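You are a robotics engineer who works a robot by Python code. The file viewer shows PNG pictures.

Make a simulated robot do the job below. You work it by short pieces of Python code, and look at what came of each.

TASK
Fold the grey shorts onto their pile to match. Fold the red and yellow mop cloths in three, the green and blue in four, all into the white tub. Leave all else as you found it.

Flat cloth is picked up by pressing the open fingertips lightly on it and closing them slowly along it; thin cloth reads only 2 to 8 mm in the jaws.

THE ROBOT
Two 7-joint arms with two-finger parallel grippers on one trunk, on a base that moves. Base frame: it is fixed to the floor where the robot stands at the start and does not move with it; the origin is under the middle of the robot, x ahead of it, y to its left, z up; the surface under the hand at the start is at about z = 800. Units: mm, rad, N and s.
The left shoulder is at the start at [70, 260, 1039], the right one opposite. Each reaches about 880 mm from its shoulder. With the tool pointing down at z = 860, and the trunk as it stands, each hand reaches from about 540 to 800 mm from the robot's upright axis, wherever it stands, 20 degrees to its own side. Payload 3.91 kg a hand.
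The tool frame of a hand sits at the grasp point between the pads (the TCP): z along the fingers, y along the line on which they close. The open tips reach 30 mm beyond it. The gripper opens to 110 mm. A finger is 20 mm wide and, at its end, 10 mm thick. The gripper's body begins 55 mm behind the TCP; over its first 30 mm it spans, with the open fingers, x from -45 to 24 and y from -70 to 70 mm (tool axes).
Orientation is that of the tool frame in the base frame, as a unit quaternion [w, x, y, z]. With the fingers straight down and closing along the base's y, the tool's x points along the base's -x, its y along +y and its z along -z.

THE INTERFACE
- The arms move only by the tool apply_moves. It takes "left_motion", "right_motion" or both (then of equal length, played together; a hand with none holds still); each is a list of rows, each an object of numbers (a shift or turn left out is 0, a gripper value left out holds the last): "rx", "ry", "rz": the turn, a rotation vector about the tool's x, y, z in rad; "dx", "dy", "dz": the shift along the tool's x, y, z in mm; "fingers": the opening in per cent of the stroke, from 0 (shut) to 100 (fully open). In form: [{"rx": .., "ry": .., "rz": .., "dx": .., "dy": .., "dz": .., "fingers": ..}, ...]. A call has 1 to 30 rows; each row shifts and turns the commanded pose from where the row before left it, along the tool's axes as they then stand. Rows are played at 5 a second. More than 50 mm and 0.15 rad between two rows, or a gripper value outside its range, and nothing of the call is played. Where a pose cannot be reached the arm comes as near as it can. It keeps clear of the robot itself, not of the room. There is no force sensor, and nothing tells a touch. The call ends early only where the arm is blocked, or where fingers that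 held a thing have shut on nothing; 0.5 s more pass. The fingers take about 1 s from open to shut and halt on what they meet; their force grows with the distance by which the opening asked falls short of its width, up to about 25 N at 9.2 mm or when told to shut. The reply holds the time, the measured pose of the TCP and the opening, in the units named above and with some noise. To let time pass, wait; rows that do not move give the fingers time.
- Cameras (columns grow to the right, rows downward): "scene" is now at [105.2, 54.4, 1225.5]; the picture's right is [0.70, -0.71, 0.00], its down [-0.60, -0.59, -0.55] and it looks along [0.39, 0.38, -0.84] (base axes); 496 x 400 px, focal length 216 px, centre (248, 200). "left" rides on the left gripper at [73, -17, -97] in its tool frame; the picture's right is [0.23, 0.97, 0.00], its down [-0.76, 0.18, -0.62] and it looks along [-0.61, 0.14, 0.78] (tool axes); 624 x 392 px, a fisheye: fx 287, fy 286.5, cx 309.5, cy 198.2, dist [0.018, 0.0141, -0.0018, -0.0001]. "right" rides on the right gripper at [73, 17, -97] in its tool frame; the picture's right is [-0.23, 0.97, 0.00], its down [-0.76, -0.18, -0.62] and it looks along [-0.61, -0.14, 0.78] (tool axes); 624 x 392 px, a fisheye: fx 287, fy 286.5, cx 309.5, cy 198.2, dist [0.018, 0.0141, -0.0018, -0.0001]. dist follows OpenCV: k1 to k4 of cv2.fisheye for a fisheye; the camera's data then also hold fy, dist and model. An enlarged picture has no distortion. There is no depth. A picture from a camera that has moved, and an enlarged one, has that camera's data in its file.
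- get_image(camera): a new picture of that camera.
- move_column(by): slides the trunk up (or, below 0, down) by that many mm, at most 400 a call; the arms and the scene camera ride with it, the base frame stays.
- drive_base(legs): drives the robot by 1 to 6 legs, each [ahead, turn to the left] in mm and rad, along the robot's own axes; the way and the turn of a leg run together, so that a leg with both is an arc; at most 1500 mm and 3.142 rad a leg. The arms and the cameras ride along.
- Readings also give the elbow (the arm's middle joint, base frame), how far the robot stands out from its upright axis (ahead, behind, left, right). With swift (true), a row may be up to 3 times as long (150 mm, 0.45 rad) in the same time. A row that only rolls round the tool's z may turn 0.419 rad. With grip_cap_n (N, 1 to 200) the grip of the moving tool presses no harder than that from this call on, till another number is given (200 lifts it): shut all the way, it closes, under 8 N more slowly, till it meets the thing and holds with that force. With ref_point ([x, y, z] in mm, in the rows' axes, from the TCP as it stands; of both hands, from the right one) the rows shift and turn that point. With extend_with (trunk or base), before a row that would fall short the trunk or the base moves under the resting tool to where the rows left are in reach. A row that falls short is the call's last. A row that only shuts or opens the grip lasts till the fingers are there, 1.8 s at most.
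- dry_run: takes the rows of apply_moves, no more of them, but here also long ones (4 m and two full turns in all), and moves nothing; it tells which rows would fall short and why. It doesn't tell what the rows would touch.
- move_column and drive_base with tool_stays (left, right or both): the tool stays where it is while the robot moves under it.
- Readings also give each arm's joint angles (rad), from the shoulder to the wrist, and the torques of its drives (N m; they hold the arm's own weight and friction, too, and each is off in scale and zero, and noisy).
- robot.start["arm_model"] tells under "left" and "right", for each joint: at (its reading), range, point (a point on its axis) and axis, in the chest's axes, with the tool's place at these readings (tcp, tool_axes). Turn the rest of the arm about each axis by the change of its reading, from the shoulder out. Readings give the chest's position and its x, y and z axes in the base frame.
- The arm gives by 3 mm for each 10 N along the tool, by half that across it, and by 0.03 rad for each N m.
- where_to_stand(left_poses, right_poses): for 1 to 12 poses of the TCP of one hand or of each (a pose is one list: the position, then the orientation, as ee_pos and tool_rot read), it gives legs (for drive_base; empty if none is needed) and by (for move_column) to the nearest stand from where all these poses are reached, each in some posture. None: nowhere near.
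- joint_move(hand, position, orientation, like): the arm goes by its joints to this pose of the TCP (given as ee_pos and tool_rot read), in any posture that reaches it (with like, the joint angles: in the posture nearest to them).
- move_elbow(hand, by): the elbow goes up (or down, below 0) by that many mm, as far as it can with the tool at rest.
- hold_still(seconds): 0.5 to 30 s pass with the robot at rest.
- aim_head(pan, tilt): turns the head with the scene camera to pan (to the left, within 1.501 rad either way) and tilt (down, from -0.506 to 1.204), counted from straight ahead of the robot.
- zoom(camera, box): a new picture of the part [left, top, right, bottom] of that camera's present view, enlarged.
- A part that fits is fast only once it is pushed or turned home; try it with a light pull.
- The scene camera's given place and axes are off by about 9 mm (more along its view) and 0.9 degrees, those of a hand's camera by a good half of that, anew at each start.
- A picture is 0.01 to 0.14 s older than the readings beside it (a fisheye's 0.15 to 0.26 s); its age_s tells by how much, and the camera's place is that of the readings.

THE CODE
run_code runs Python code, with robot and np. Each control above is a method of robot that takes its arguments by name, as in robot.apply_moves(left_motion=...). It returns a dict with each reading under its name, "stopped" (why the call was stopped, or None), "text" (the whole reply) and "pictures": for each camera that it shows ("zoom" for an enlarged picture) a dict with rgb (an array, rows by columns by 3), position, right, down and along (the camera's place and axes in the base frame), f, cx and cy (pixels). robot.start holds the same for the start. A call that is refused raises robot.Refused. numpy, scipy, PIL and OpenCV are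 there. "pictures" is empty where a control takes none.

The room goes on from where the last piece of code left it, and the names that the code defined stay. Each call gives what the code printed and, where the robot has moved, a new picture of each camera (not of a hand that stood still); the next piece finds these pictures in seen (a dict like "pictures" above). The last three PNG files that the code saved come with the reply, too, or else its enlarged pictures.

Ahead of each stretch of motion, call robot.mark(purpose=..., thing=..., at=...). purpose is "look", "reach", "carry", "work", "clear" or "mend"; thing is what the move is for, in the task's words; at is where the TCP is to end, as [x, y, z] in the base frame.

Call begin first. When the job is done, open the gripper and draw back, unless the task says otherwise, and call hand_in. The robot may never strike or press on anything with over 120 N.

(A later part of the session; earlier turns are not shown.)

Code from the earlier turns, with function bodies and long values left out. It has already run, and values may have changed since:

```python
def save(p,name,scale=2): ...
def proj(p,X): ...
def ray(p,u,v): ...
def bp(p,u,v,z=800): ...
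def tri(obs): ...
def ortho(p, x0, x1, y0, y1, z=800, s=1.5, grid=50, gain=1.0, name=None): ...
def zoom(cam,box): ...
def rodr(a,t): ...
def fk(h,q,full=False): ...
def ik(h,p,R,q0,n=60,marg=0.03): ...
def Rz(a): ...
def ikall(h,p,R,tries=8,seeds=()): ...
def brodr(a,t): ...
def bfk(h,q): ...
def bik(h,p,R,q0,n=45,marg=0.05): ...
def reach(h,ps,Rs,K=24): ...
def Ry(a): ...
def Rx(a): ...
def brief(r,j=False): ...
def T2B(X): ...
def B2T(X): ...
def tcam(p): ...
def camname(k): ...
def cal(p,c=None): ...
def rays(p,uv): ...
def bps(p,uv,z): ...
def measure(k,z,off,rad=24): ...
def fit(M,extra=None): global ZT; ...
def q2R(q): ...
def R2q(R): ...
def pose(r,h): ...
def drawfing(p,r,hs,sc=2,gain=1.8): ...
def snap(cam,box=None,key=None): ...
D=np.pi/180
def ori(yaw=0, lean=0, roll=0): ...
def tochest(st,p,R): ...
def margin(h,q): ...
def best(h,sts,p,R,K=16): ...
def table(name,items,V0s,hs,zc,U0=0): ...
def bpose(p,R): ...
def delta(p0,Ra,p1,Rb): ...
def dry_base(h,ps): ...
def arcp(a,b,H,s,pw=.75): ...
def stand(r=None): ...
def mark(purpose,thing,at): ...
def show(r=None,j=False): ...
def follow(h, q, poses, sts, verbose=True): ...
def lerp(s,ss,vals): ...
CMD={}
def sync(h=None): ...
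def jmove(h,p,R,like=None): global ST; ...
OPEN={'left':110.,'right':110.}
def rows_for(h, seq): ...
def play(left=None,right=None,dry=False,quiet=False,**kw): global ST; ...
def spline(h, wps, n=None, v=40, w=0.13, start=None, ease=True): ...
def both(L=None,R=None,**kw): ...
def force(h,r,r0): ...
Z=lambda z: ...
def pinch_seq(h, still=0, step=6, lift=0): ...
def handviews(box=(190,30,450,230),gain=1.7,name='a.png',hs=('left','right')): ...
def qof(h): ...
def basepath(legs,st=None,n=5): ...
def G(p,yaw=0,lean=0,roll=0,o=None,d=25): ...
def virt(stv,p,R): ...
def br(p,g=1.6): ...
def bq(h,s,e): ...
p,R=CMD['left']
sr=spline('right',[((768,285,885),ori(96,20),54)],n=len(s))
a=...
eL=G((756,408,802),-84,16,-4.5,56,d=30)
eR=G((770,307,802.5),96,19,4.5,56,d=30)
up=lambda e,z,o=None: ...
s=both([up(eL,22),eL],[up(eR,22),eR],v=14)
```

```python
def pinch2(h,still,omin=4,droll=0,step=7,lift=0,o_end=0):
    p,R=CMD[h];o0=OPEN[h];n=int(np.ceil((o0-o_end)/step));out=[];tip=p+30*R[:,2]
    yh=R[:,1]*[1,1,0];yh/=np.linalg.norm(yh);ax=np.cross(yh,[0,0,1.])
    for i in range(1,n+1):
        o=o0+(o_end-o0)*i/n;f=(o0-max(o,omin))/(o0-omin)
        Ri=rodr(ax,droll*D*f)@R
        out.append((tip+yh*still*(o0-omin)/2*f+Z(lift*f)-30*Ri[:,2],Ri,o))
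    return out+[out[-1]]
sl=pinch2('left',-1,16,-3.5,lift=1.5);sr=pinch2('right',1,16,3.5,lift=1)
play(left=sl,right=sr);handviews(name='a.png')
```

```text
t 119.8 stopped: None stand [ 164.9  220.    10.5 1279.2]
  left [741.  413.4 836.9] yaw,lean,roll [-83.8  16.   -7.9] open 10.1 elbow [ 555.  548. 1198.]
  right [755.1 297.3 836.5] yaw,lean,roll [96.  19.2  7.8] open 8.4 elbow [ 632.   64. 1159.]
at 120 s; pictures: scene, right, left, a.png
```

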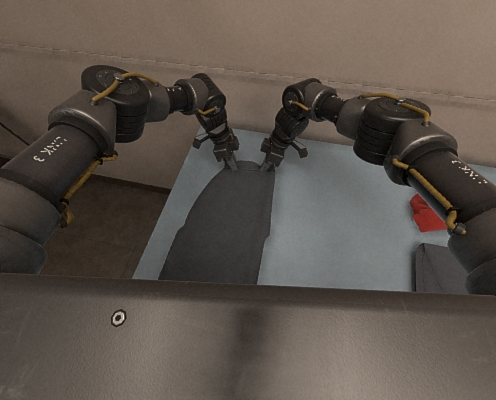

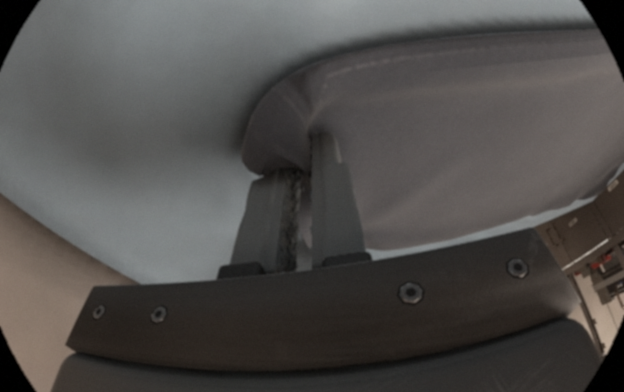

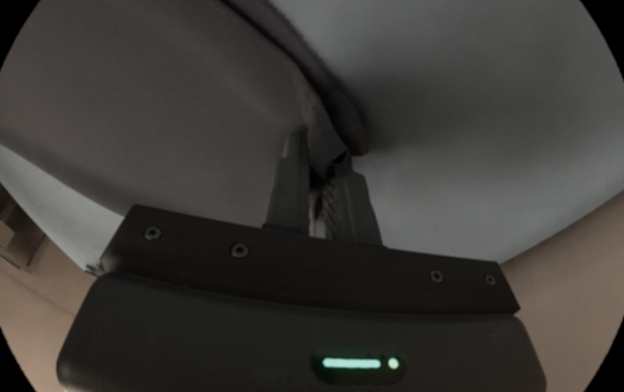

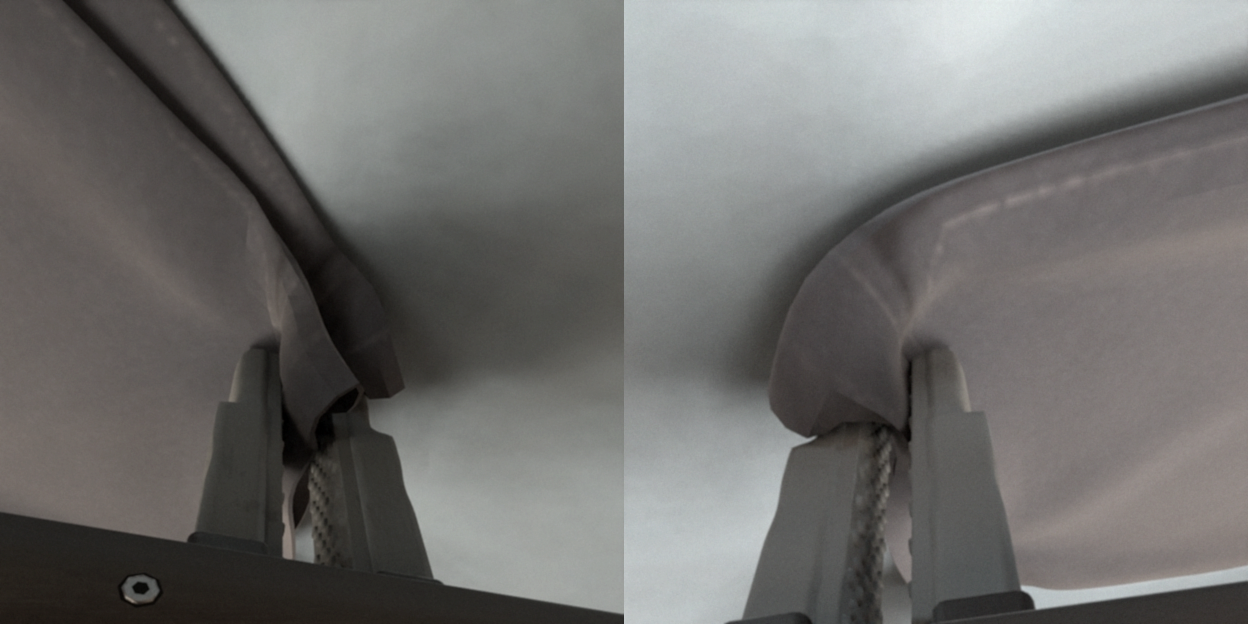

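```python
AX=6.5*D
def ST_(s,t,z): return np.array([s*np.cos(AX)-t*np.sin(AX),s*np.sin(AX)+t*np.cos(AX),z])
def toST(p): return np.array([p[0]*np.cos(AX)+p[1]*np.sin(AX),-p[0]*np.sin(AX)+p[1]*np.cos(AX),p[2]])
for h in CMD: print(h,toST(CMD[h][0]+30*CMD[h][1][:,2]))
tL=toST(CMD['left'][0]+30*CMD['left'][1][:,2])[1];tR=toST(CMD['right'][0]+30*CMD['right'][1][:,2])[1]
def W(s,z,roll,dt=0,lean=17): return G(ST_(s,tL+dt,z),-83.5,lean,roll,d=30),G(ST_(s,tR+dt,z),96.5,lean,-roll,d=30)
w=[W(762,850,-6),W(715,915,3,4),W(665,950,14,8)]
s=both([x[0] for x in w],[x[1] for x in w],v=24)
w2=[W(620,895,30,4),W(575,830,45,0)]
s2={h:s[h]+spline(h,[x[i] for x in w2],start=s[h][-1][:2],n=10) for i,h in enumerate(('left','right'))}
play(**s2,dry=True)
if play(**s,dry=True):
    mark('work','grey shorts: fold the waist over',s['left'][-1][0])
    play(**s);show(j=True);handviews(box=(120,0,500,260))
    a=snap('scene',[140,120,340,290],'sa');save(br(a,1.4),'b.png',2)
```

```text
left [777.32799565 319.97021822 803.5       ]
right [779.80447704 218.0346158  803.5       ]
dry: left hand would fall short: row 19, 20, 21 (row 19: the arm can't take that pose from this posture; short by 17.0 mm and 0.052 rad; another posture of the arm reaches the last pose; with extend_with the robot looks for a place from which the rows are in reach)
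right hand would fall short: row 19, 20, 21 (row 19: joint 2, 5 at its end (1 is at the shoulder); short by 9.0 mm and 0.035 rad; another posture of the arm reaches the last pose; with extend_with the robot looks for a place from which the rows are in reach)
dry: every row is in reach
t 122.4 stopped: None stand [ 166.8  221.    10.5 1277.5]
  left [616.1 408.9 977.5] yaw,lean,roll [-83.3  16.8  14.2] open 7.9 elbow [ 504.  700. 1291.]
  right [629.4 291.2 977.8] yaw,lean,roll [ 96.6  16.9 -13.7] open 6.0 elbow [ 662.  -10. 1254.]
t 122.4 stopped: None stand [ 166.8  221.    10.5 1277.5]
  left [616.1 408.9 977.5] yaw,lean,roll [-83.3  16.8  14.2] open 7.9 elbow [ 504.  700. 1291.]
     q [1.635, 0.482, -1.873, 2.087, -0.983, -0.302, 1.421] tau [20.79, -0.71, 8.51, -0.06, 0.58, -0.25, -0.05]
  right [629.4 291.2 977.8] yaw,lean,roll [ 96.6  16.9 -13.7] open 6.0 elbow [ 662.  -10. 1254.]
     q [1.515, 0.232, -1.681, 1.984, -1.23, -0.391, 1.721] tau [21.32, -0.77, 7.11, 0.8, 0.25, -0.25, -0.23]
at 123 s; pictures: scene, right, left, a.png, b.png
```

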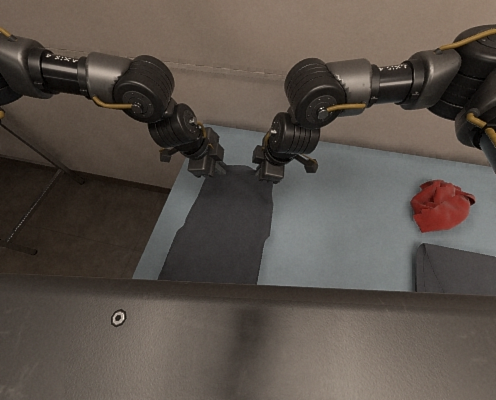

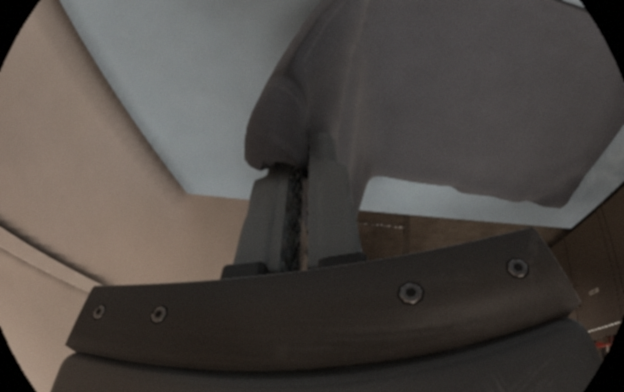

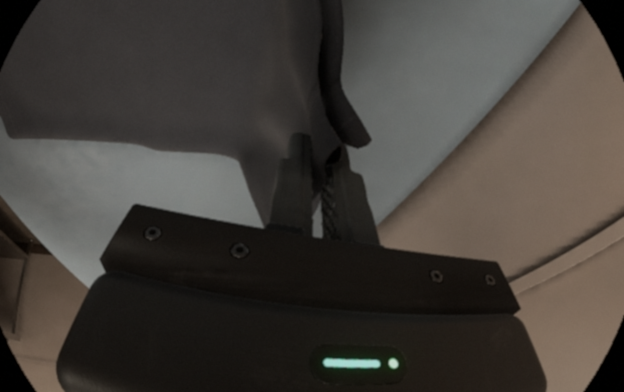

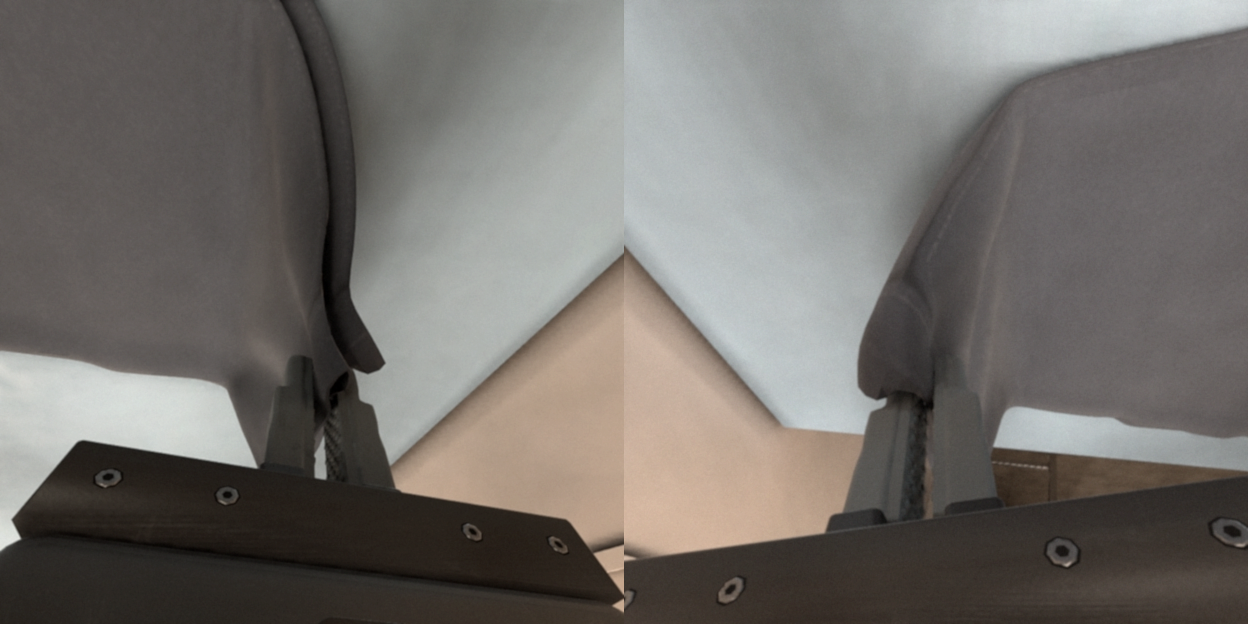

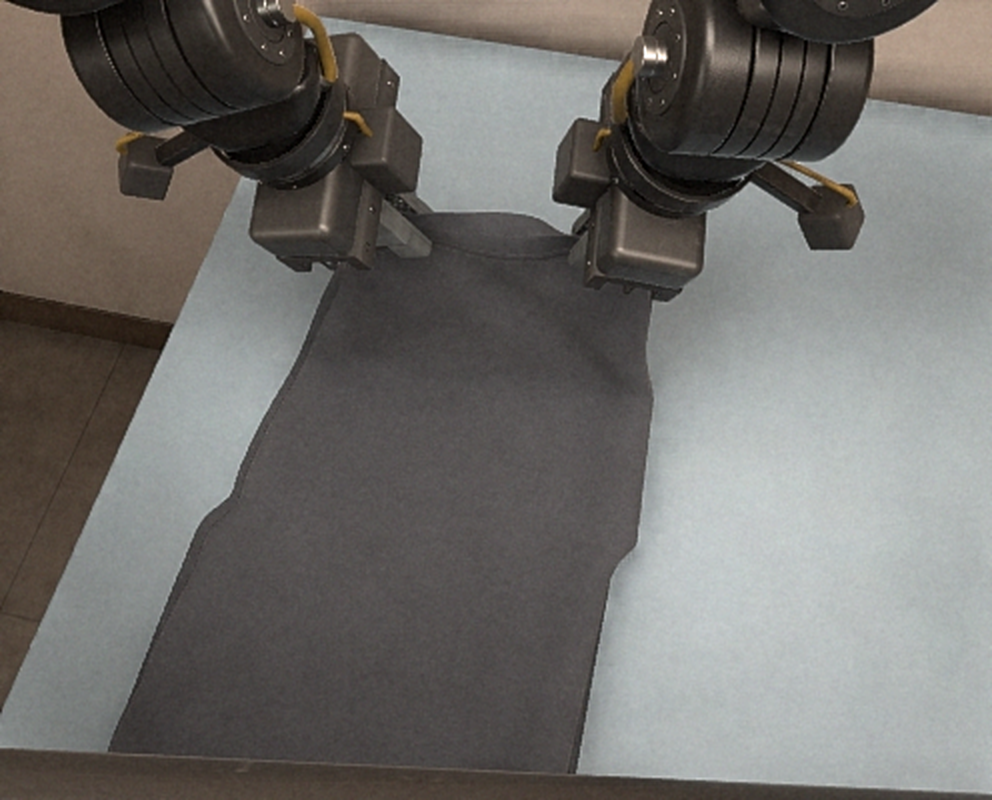

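```python
st=stand();fw=np.array([np.cos(st[2]*D),np.sin(st[2]*D),0])
for back in(250,300,350):
  for roll in(32,45):
    w2=[W(370,895,roll*.65,-3),W(321,830,roll,0)]
    sh=lambda e:(e[0]+fw*back,e[1],None)
    print(back,roll,end=' ');play(**both([sh(x[0]) for x in w2],[sh(x[1]) for x in w2],v=24),dry=True)
```

```text
250 32 dry: every row is in reach
250 45 dry: left hand would fall short: row 8 (row 8: the arm can't take that pose from this posture; short by 16.0 mm and 0.052 rad; another posture of the arm reaches the last pose; with extend_with the robot looks for a place from which the rows are in reach)
right hand would fall short: row 8, 9, 10 (row 8: joint 2, 5 at its end (1 is at the shoulder); short by 10.0 mm and 0.035 rad; another posture of the arm reaches the last pose; with extend_with the robot looks for a place from which the rows are in reach)
300 32 dry: every row is in reach
300 45 dry: every row is in reach
350 32 dry: every row is in reach
350 45 dry: every row is in reach
at 123 s; pictures: scene
```

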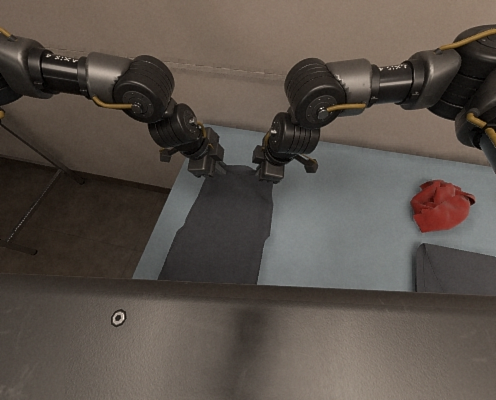

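```python
mark('work','grey shorts: fold the waist over',ST_(321,270,850))
ST=robot.drive_base(legs=[[-280,0]]);show();sync()
for h in CMD: print(h,toST(CMD[h][0]+30*CMD[h][1][:,2]))
a=snap('scene',[140,110,340,290],'sa');save(br(a,1.4),'b.png',2)
_=ortho(cal(a),200,700,150,600,z=808,s=1.6,gain=1.5,name='c.png');handviews(box=(120,0,500,260))
```

```text
t 125.0 stopped: None stand [-114.5  168.1   10.7 1277.7]
  left [334.7 357.3 977.7] yaw,lean,roll [-83.1  16.8  14.1] open 7.9 elbow [ 223.  647. 1290.]
  right [348.4 240.5 978.5] yaw,lean,roll [ 96.8  17.  -14. ] open 6.0 elbow [ 382.  -61. 1253.]
left [380.0442154  308.5246919  949.84978104]
right [380.21697668 208.26777284 950.65422069]
at 125 s; pictures: scene, right, left, b.png, c.png, a.png
```

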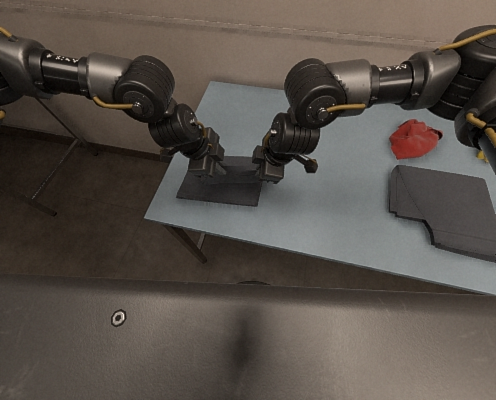

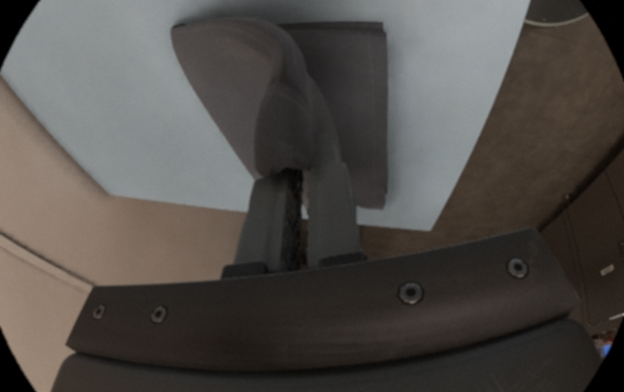

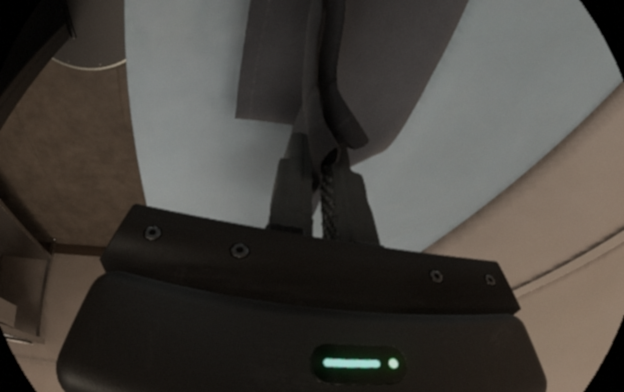

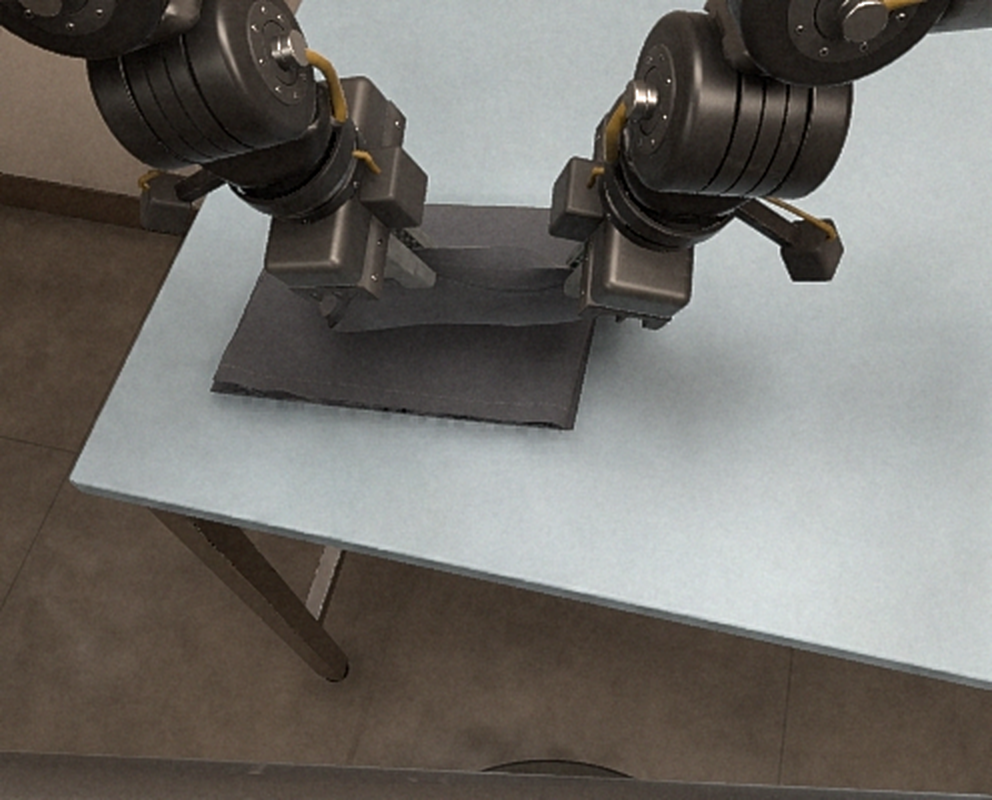

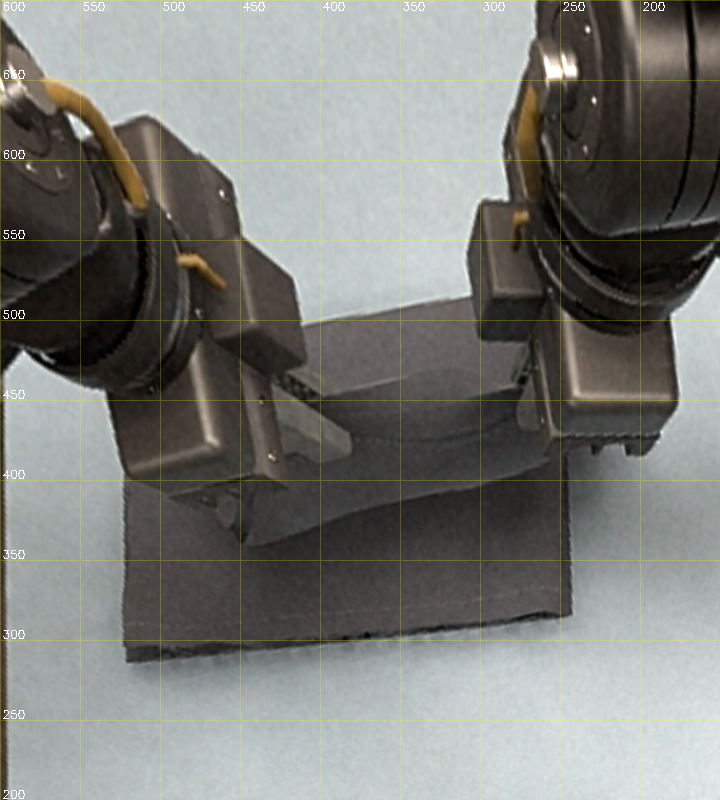

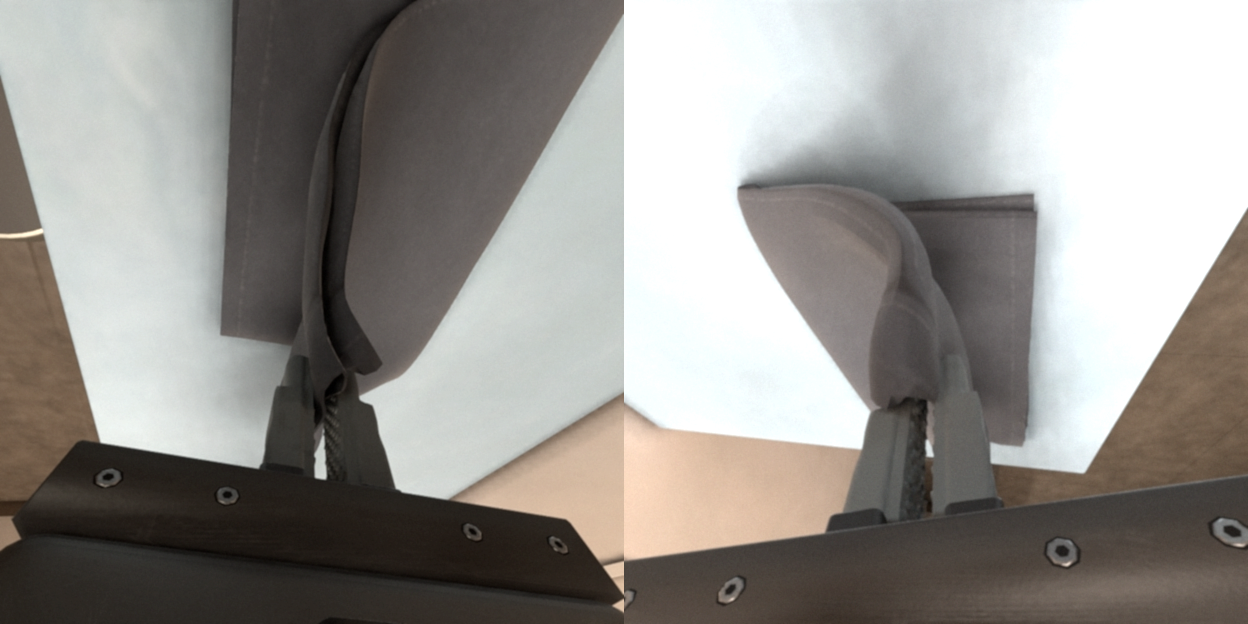

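```python
w2=[W(352,900,27,-6),W(325,848,38,-2),W(316,824,42,0)]
s=both([x[0] for x in w2],[x[1] for x in w2],v=20,w=.1)
if play(**s,dry=True):
    play(**s);handviews(box=(120,0,500,260))
    a=snap('scene',[140,110,340,290],'sa');save(br(a,1.4),'b.png',2)
    _=ortho(cal(a),200,600,150,600,z=812,s=2,gain=1.5,name='c.png')
```

```text
dry: every row is in reach
t 127.4 stopped: None stand [-112.8  168.2   10.7 1277.9]
  left [258.3 360.9 844.7] yaw,lean,roll [-83.7  17.   41.9] open 7.7 elbow [  80.  692. 1056.]
  right [272.  241.6 844.7] yaw,lean,roll [ 96.8  16.9 -41.9] open 6.0 elbow [ 304.  139. 1186.]
at 128 s; pictures: scene, right, left, a.png, b.png, c.png
```

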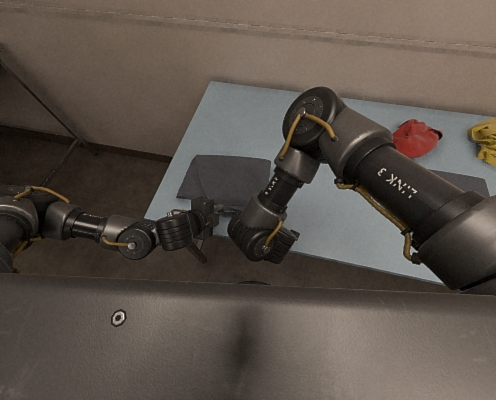

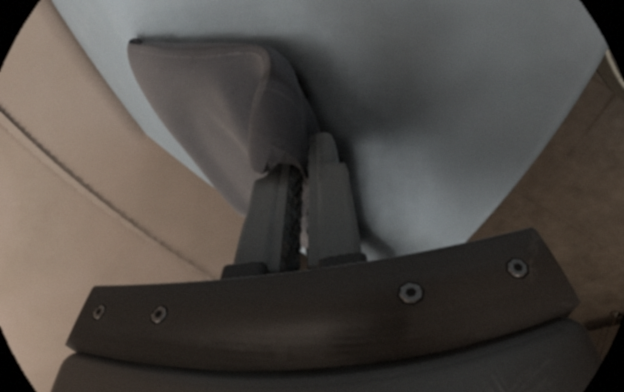

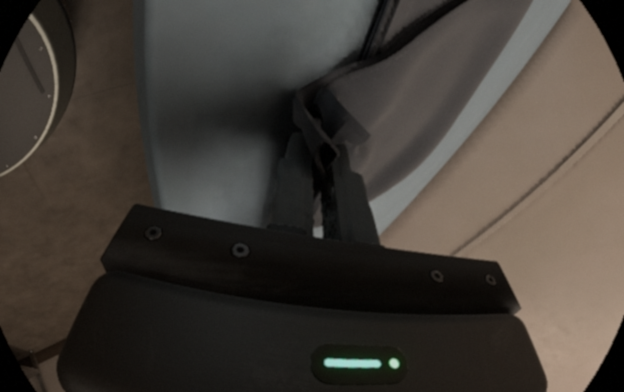

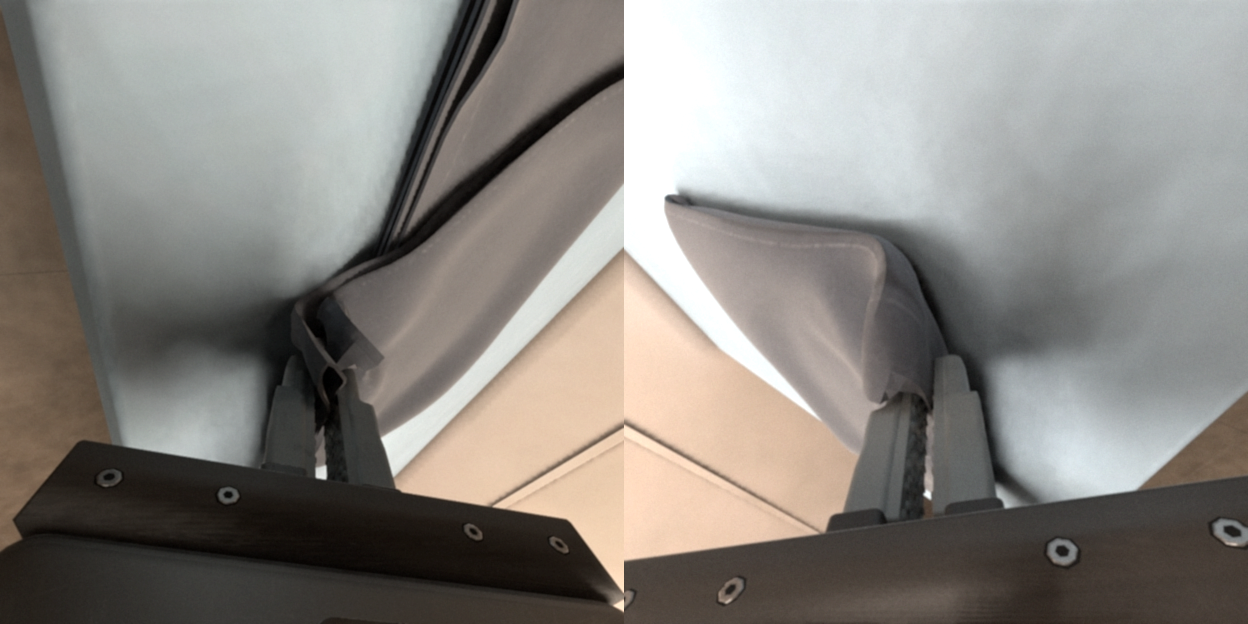

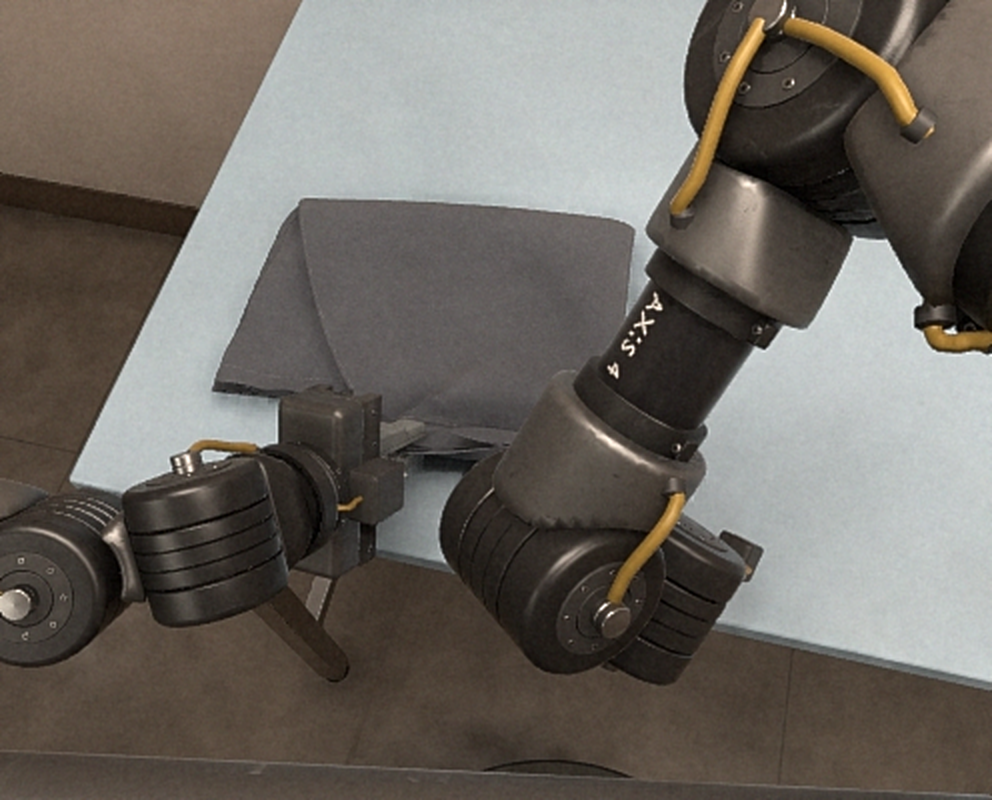

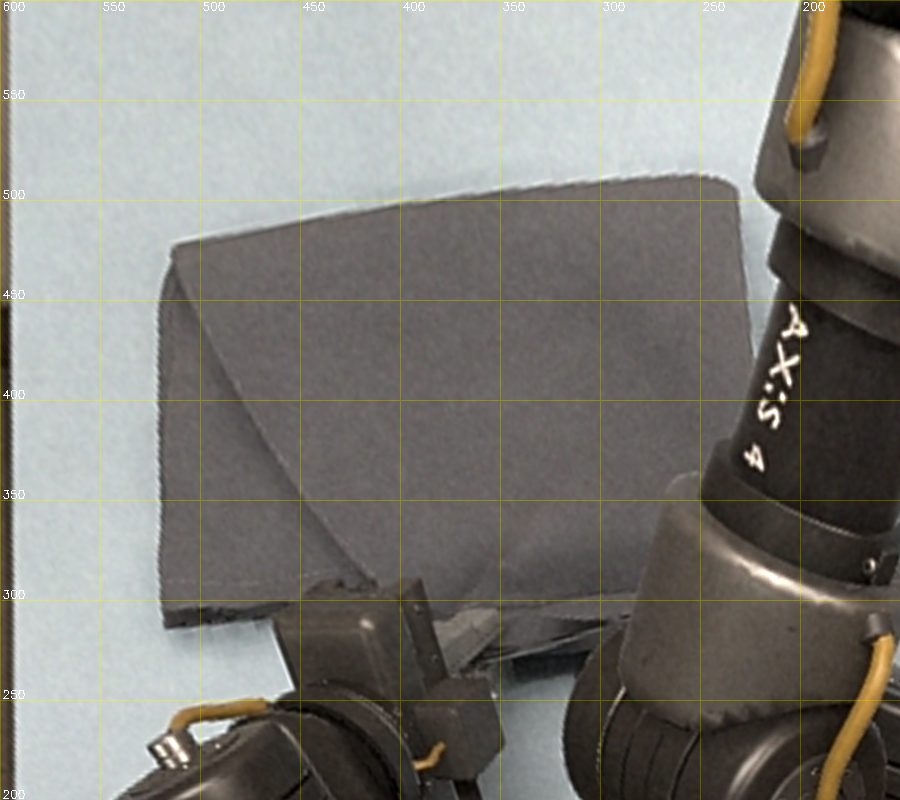

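```python
def wo(e,o): return (e[0],e[1],o)
s={}
for i,h in enumerate(('left','right')):
    a=[wo(W(316,824,42)[i],14),wo(W(312,824,41)[i],22)];OPEN[h]=22
    s[h]=a+spline(h,[wo(W(285,822,33)[i],22),wo(W(262,824,24)[i],24),wo(W(262,875,15,(30,-30)[i])[i],40)],start=a[-1][:2],n=9)
if play(**s,dry=True):
    mark('clear','grey shorts: waistband',s['left'][-1][0])
    play(**s);show(j=True);handviews(box=(60,0,560,300))
    a=snap('scene',[140,110,340,290],'sa');save(br(a,1.4),'b.png',2)
    _=ortho(cal(a),200,600,150,600,z=812,s=2,gain=1.5,name='c.png')
```

```text
dry: every row is in reach
t 130.8 stopped: None stand [-112.8  168.6   10.7 1278.1]
  left [213.  386.  902.6] yaw,lean,roll [-83.7  16.8  15.1] open 40.8 elbow [ 188.  686. 1218.]
  right [233.9 207.3 902.8] yaw,lean,roll [ 96.3  16.9 -14.8] open 41.0 elbow [ 373.    7. 1239.]
t 130.8 stopped: None stand [-112.8  168.6   10.7 1278.1]
  left [213.  386.  902.6] yaw,lean,roll [-83.7  16.8  15.1] open 40.8 elbow [ 188.  686. 1218.]
     q [1.429, 0.604, -2.025, 2.381, -0.908, -0.719, 1.412] tau [16.3, -0.27, 6.6, 2.6, 0.73, -0.34, 0.0]
  right [233.9 207.3 902.8] yaw,lean,roll [ 96.3  16.9 -14.8] open 41.0 elbow [ 373.    7. 1239.]
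     q [1.508, 0.04, -2.075, 2.26, -1.1, -0.745, 2.149] tau [17.61, -1.02, 5.15, 2.27, 0.21, -0.48, -0.16]
at 131 s; pictures: scene, right, left, a.png, b.png, c.png
```

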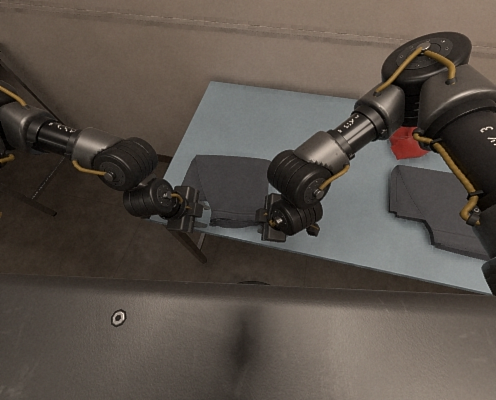

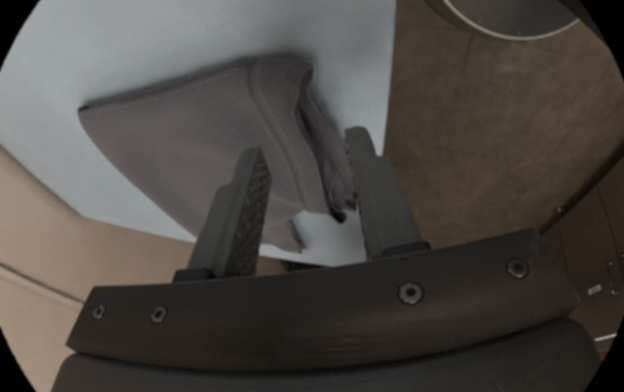

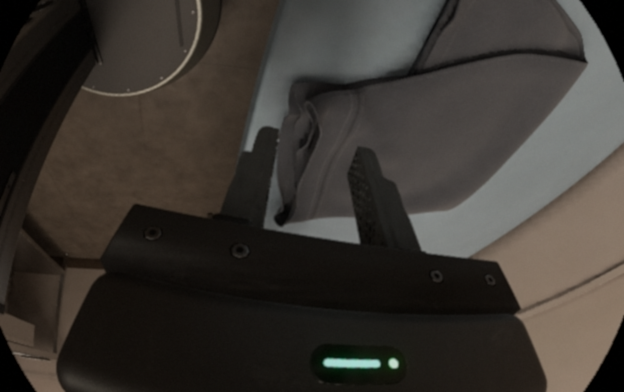

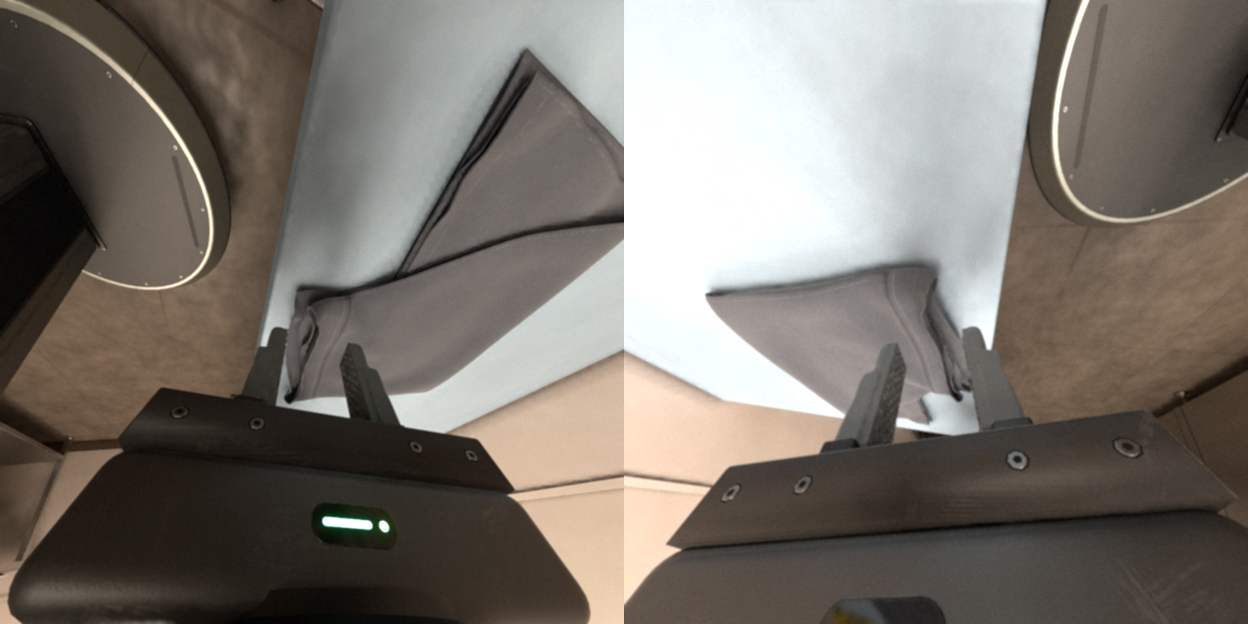

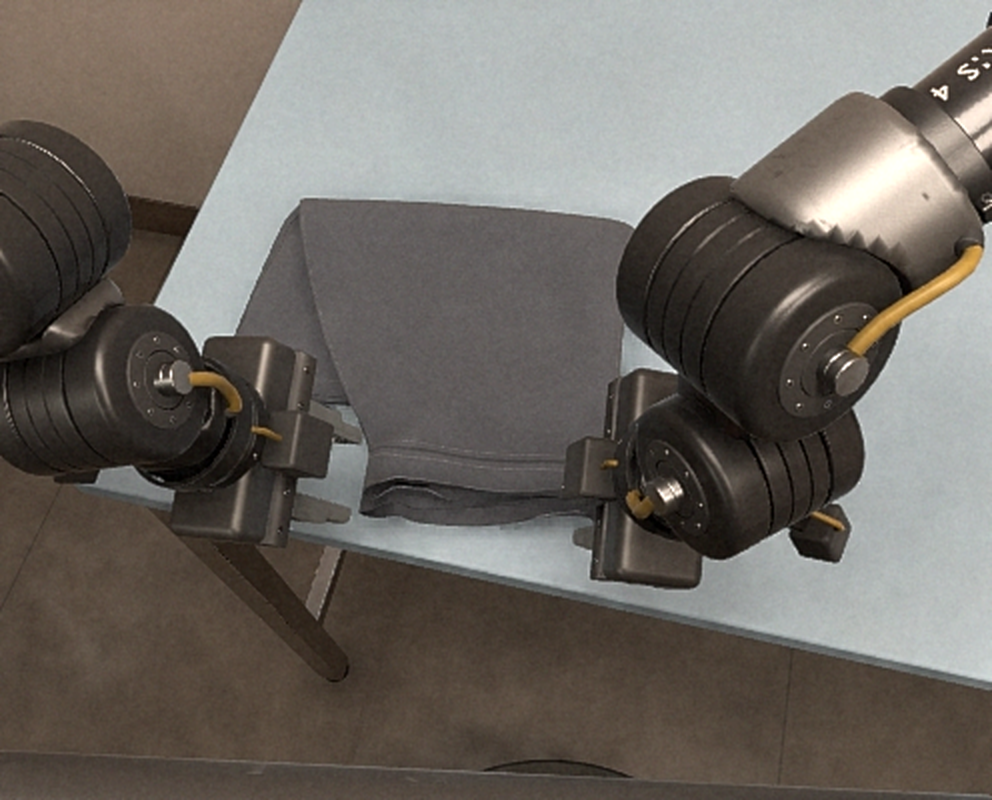

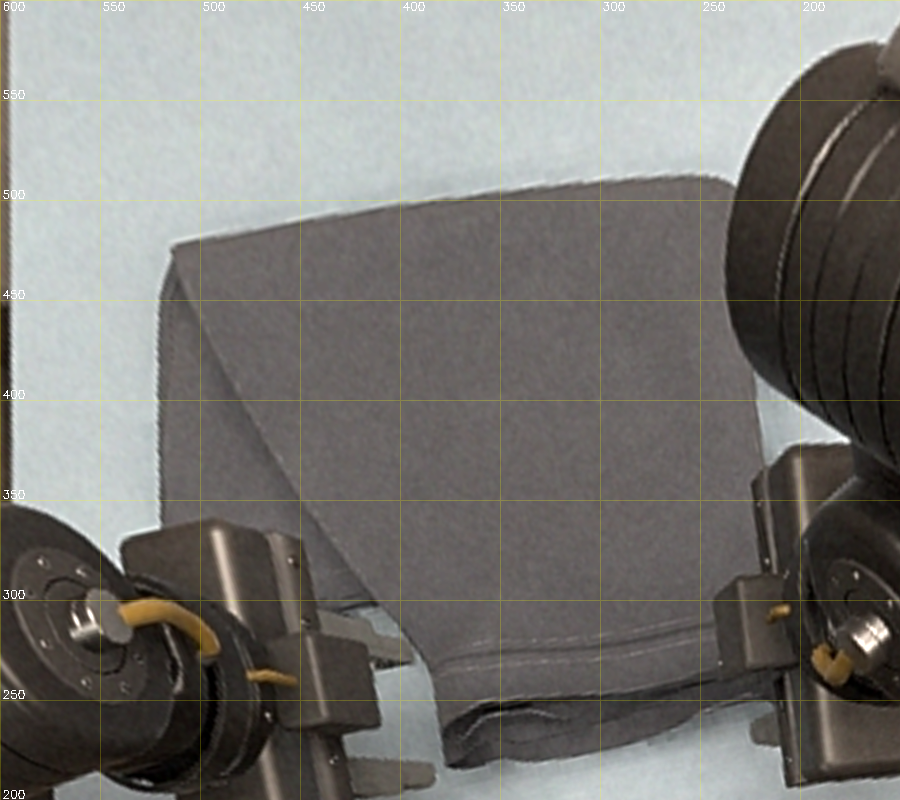

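```python
eL=G((464,480,806),-83,16,-7.5,54,d=30);eR=G((491,264,806),97,18,7.5,54,d=30)
s=both([G((340,450,900),-83,16,5,50,d=30),up(eL,50)],[G((370,250,900),97,18,-5,50,d=30),up(eR,50)])
if play(**s,dry=True):
    mark('reach','grey shorts: folded packet',eL[0])
    play(**s);show(j=True)
    a=snap('left',[150,0,470,200],'la');b=snap('right',[150,0,470,200],'ra');save(np.concatenate([br(a),br(b)],1),'a.png',1)
    im=[ortho(cal(a),420,550,400,560,z=808,s=4,grid=10,gain=1.6),ortho(cal(b),420,550,200,360,z=810,s=4,grid=10,gain=1.6)];save(np.concatenate(im,1),'b.png',1)
    a=snap('scene',[140,110,340,290],'sa');_=ortho(cal(a),200,600,150,600,z=812,s=2,gain=1.5,name='c.png')
```

```text
dry: every row is in reach
t 133.3 stopped: None stand [-113.1  168.2   10.7 1277.2]
  left [467.5 488.1 884. ] yaw,lean,roll [-83.1  15.9  -7.6] open 53.8 elbow [ 260.  571. 1234.]
  right [496.7 255.8 883.9] yaw,lean,roll [97.3 18.   7.7] open 53.8 elbow [ 366.   26. 1225.]
t 133.3 stopped: None stand [-113.1  168.2   10.7 1277.2]
  left [467.5 488.1 884. ] yaw,lean,roll [-83.1  15.9  -7.6] open 53.8 elbow [ 260.  571. 1234.]
     q [1.497, 0.246, -2.119, 0.848, -1.009, 0.607, 0.682] tau [26.93, 0.32, 5.87, -2.14, 0.3, 0.23, 0.06]
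  right [496.7 255.8 883.9] yaw,lean,roll [97.3 18.   7.7] open 53.8 elbow [ 366.   26. 1225.]
     q [1.47, -0.012, -2.053, 0.845, -0.916, 0.508, 1.094] tau [26.22, -1.08, 4.69, -1.0, 0.38, 0.11, -0.08]
at 133 s; pictures: scene, right, left, a.png, b.png, c.png
```

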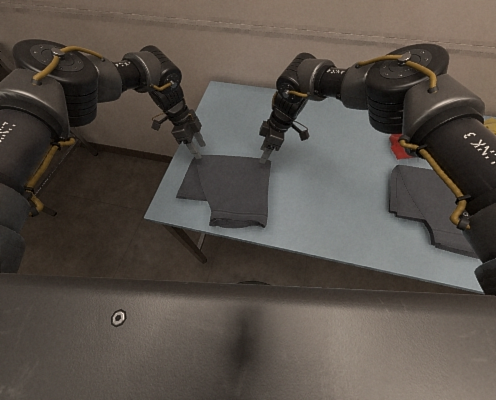

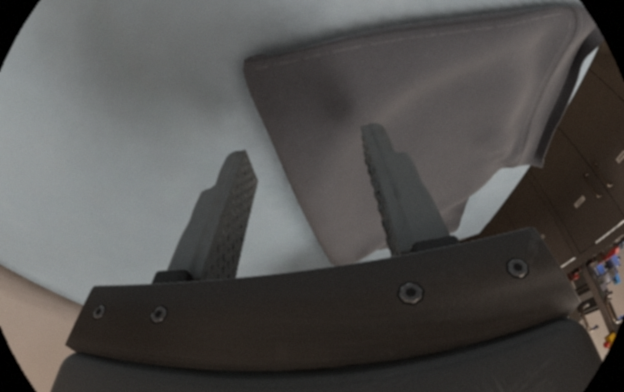

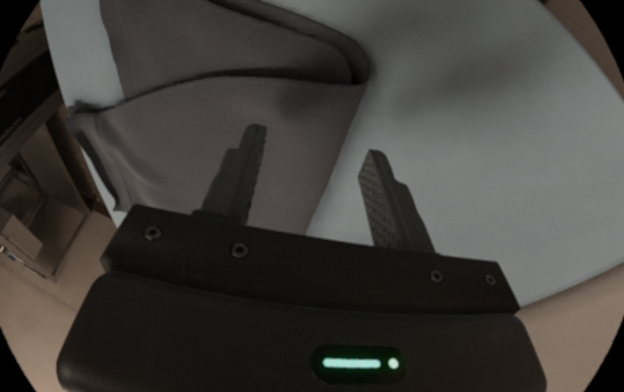

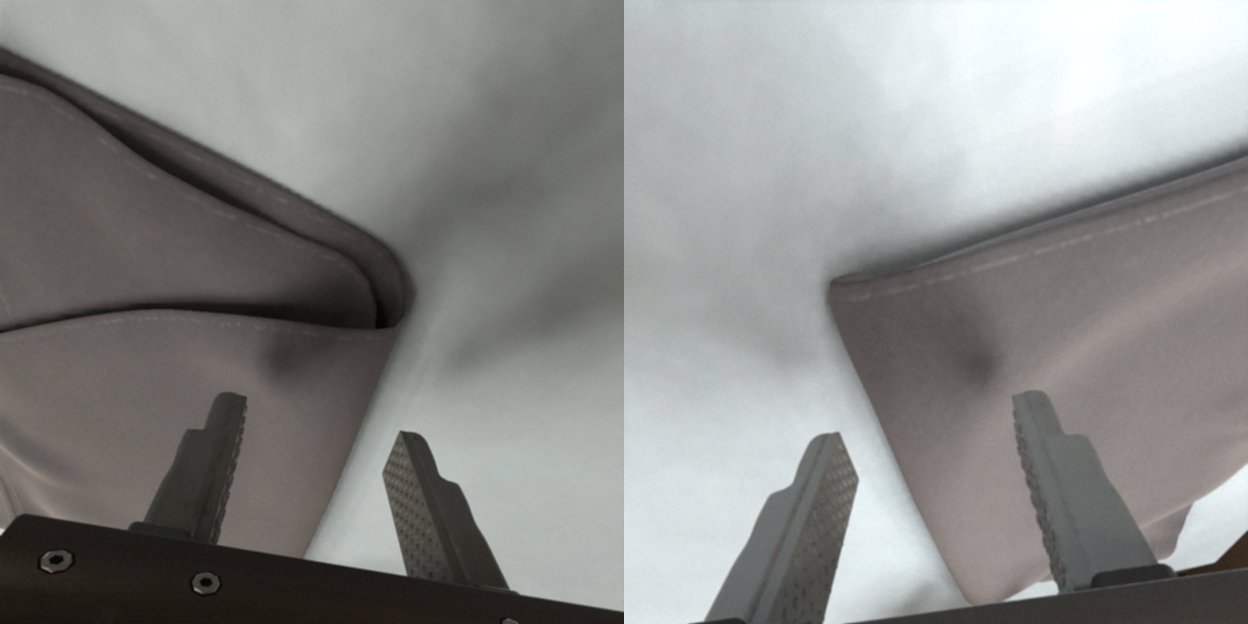

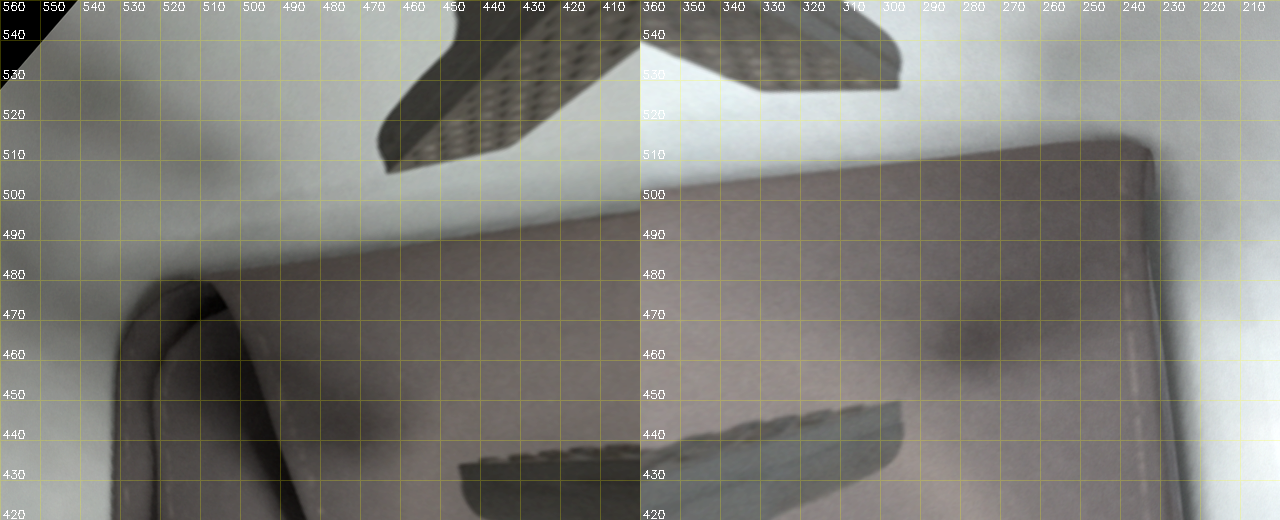

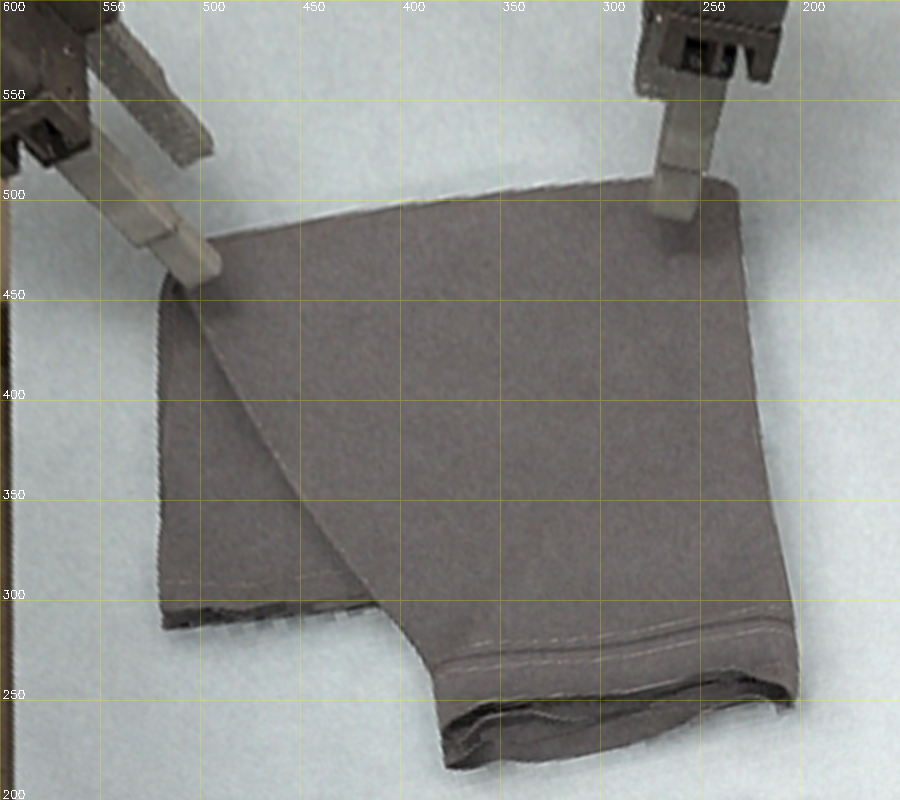

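```python
eL=G((466,475,804.5),-83,16,-7.5,56,d=30);eR=G((493,264,805),97,18,7.5,56,d=30)
s=both([up(eL,22),eL],[up(eR,22),eR],v=14)
play(**s);print(eL[0],eR[0]);handviews(name='b.png')
```

```text
t 135.0 stopped: None stand [-115.1  167.7   10.7 1277.4]
  left [469.5 483.5 837. ] yaw,lean,roll [-83.   15.9  -7.2] open 56.4 elbow [ 262.  543. 1194.]
  right [498.9 256.2 836.1] yaw,lean,roll [97.3 18.1  7.3] open 56.4 elbow [ 351.   51. 1186.]
[468.72828557 483.66621167 833.09113907] [497.82616539 255.25244886 833.28760288]
at 135 s; pictures: scene, right, left, b.png
```

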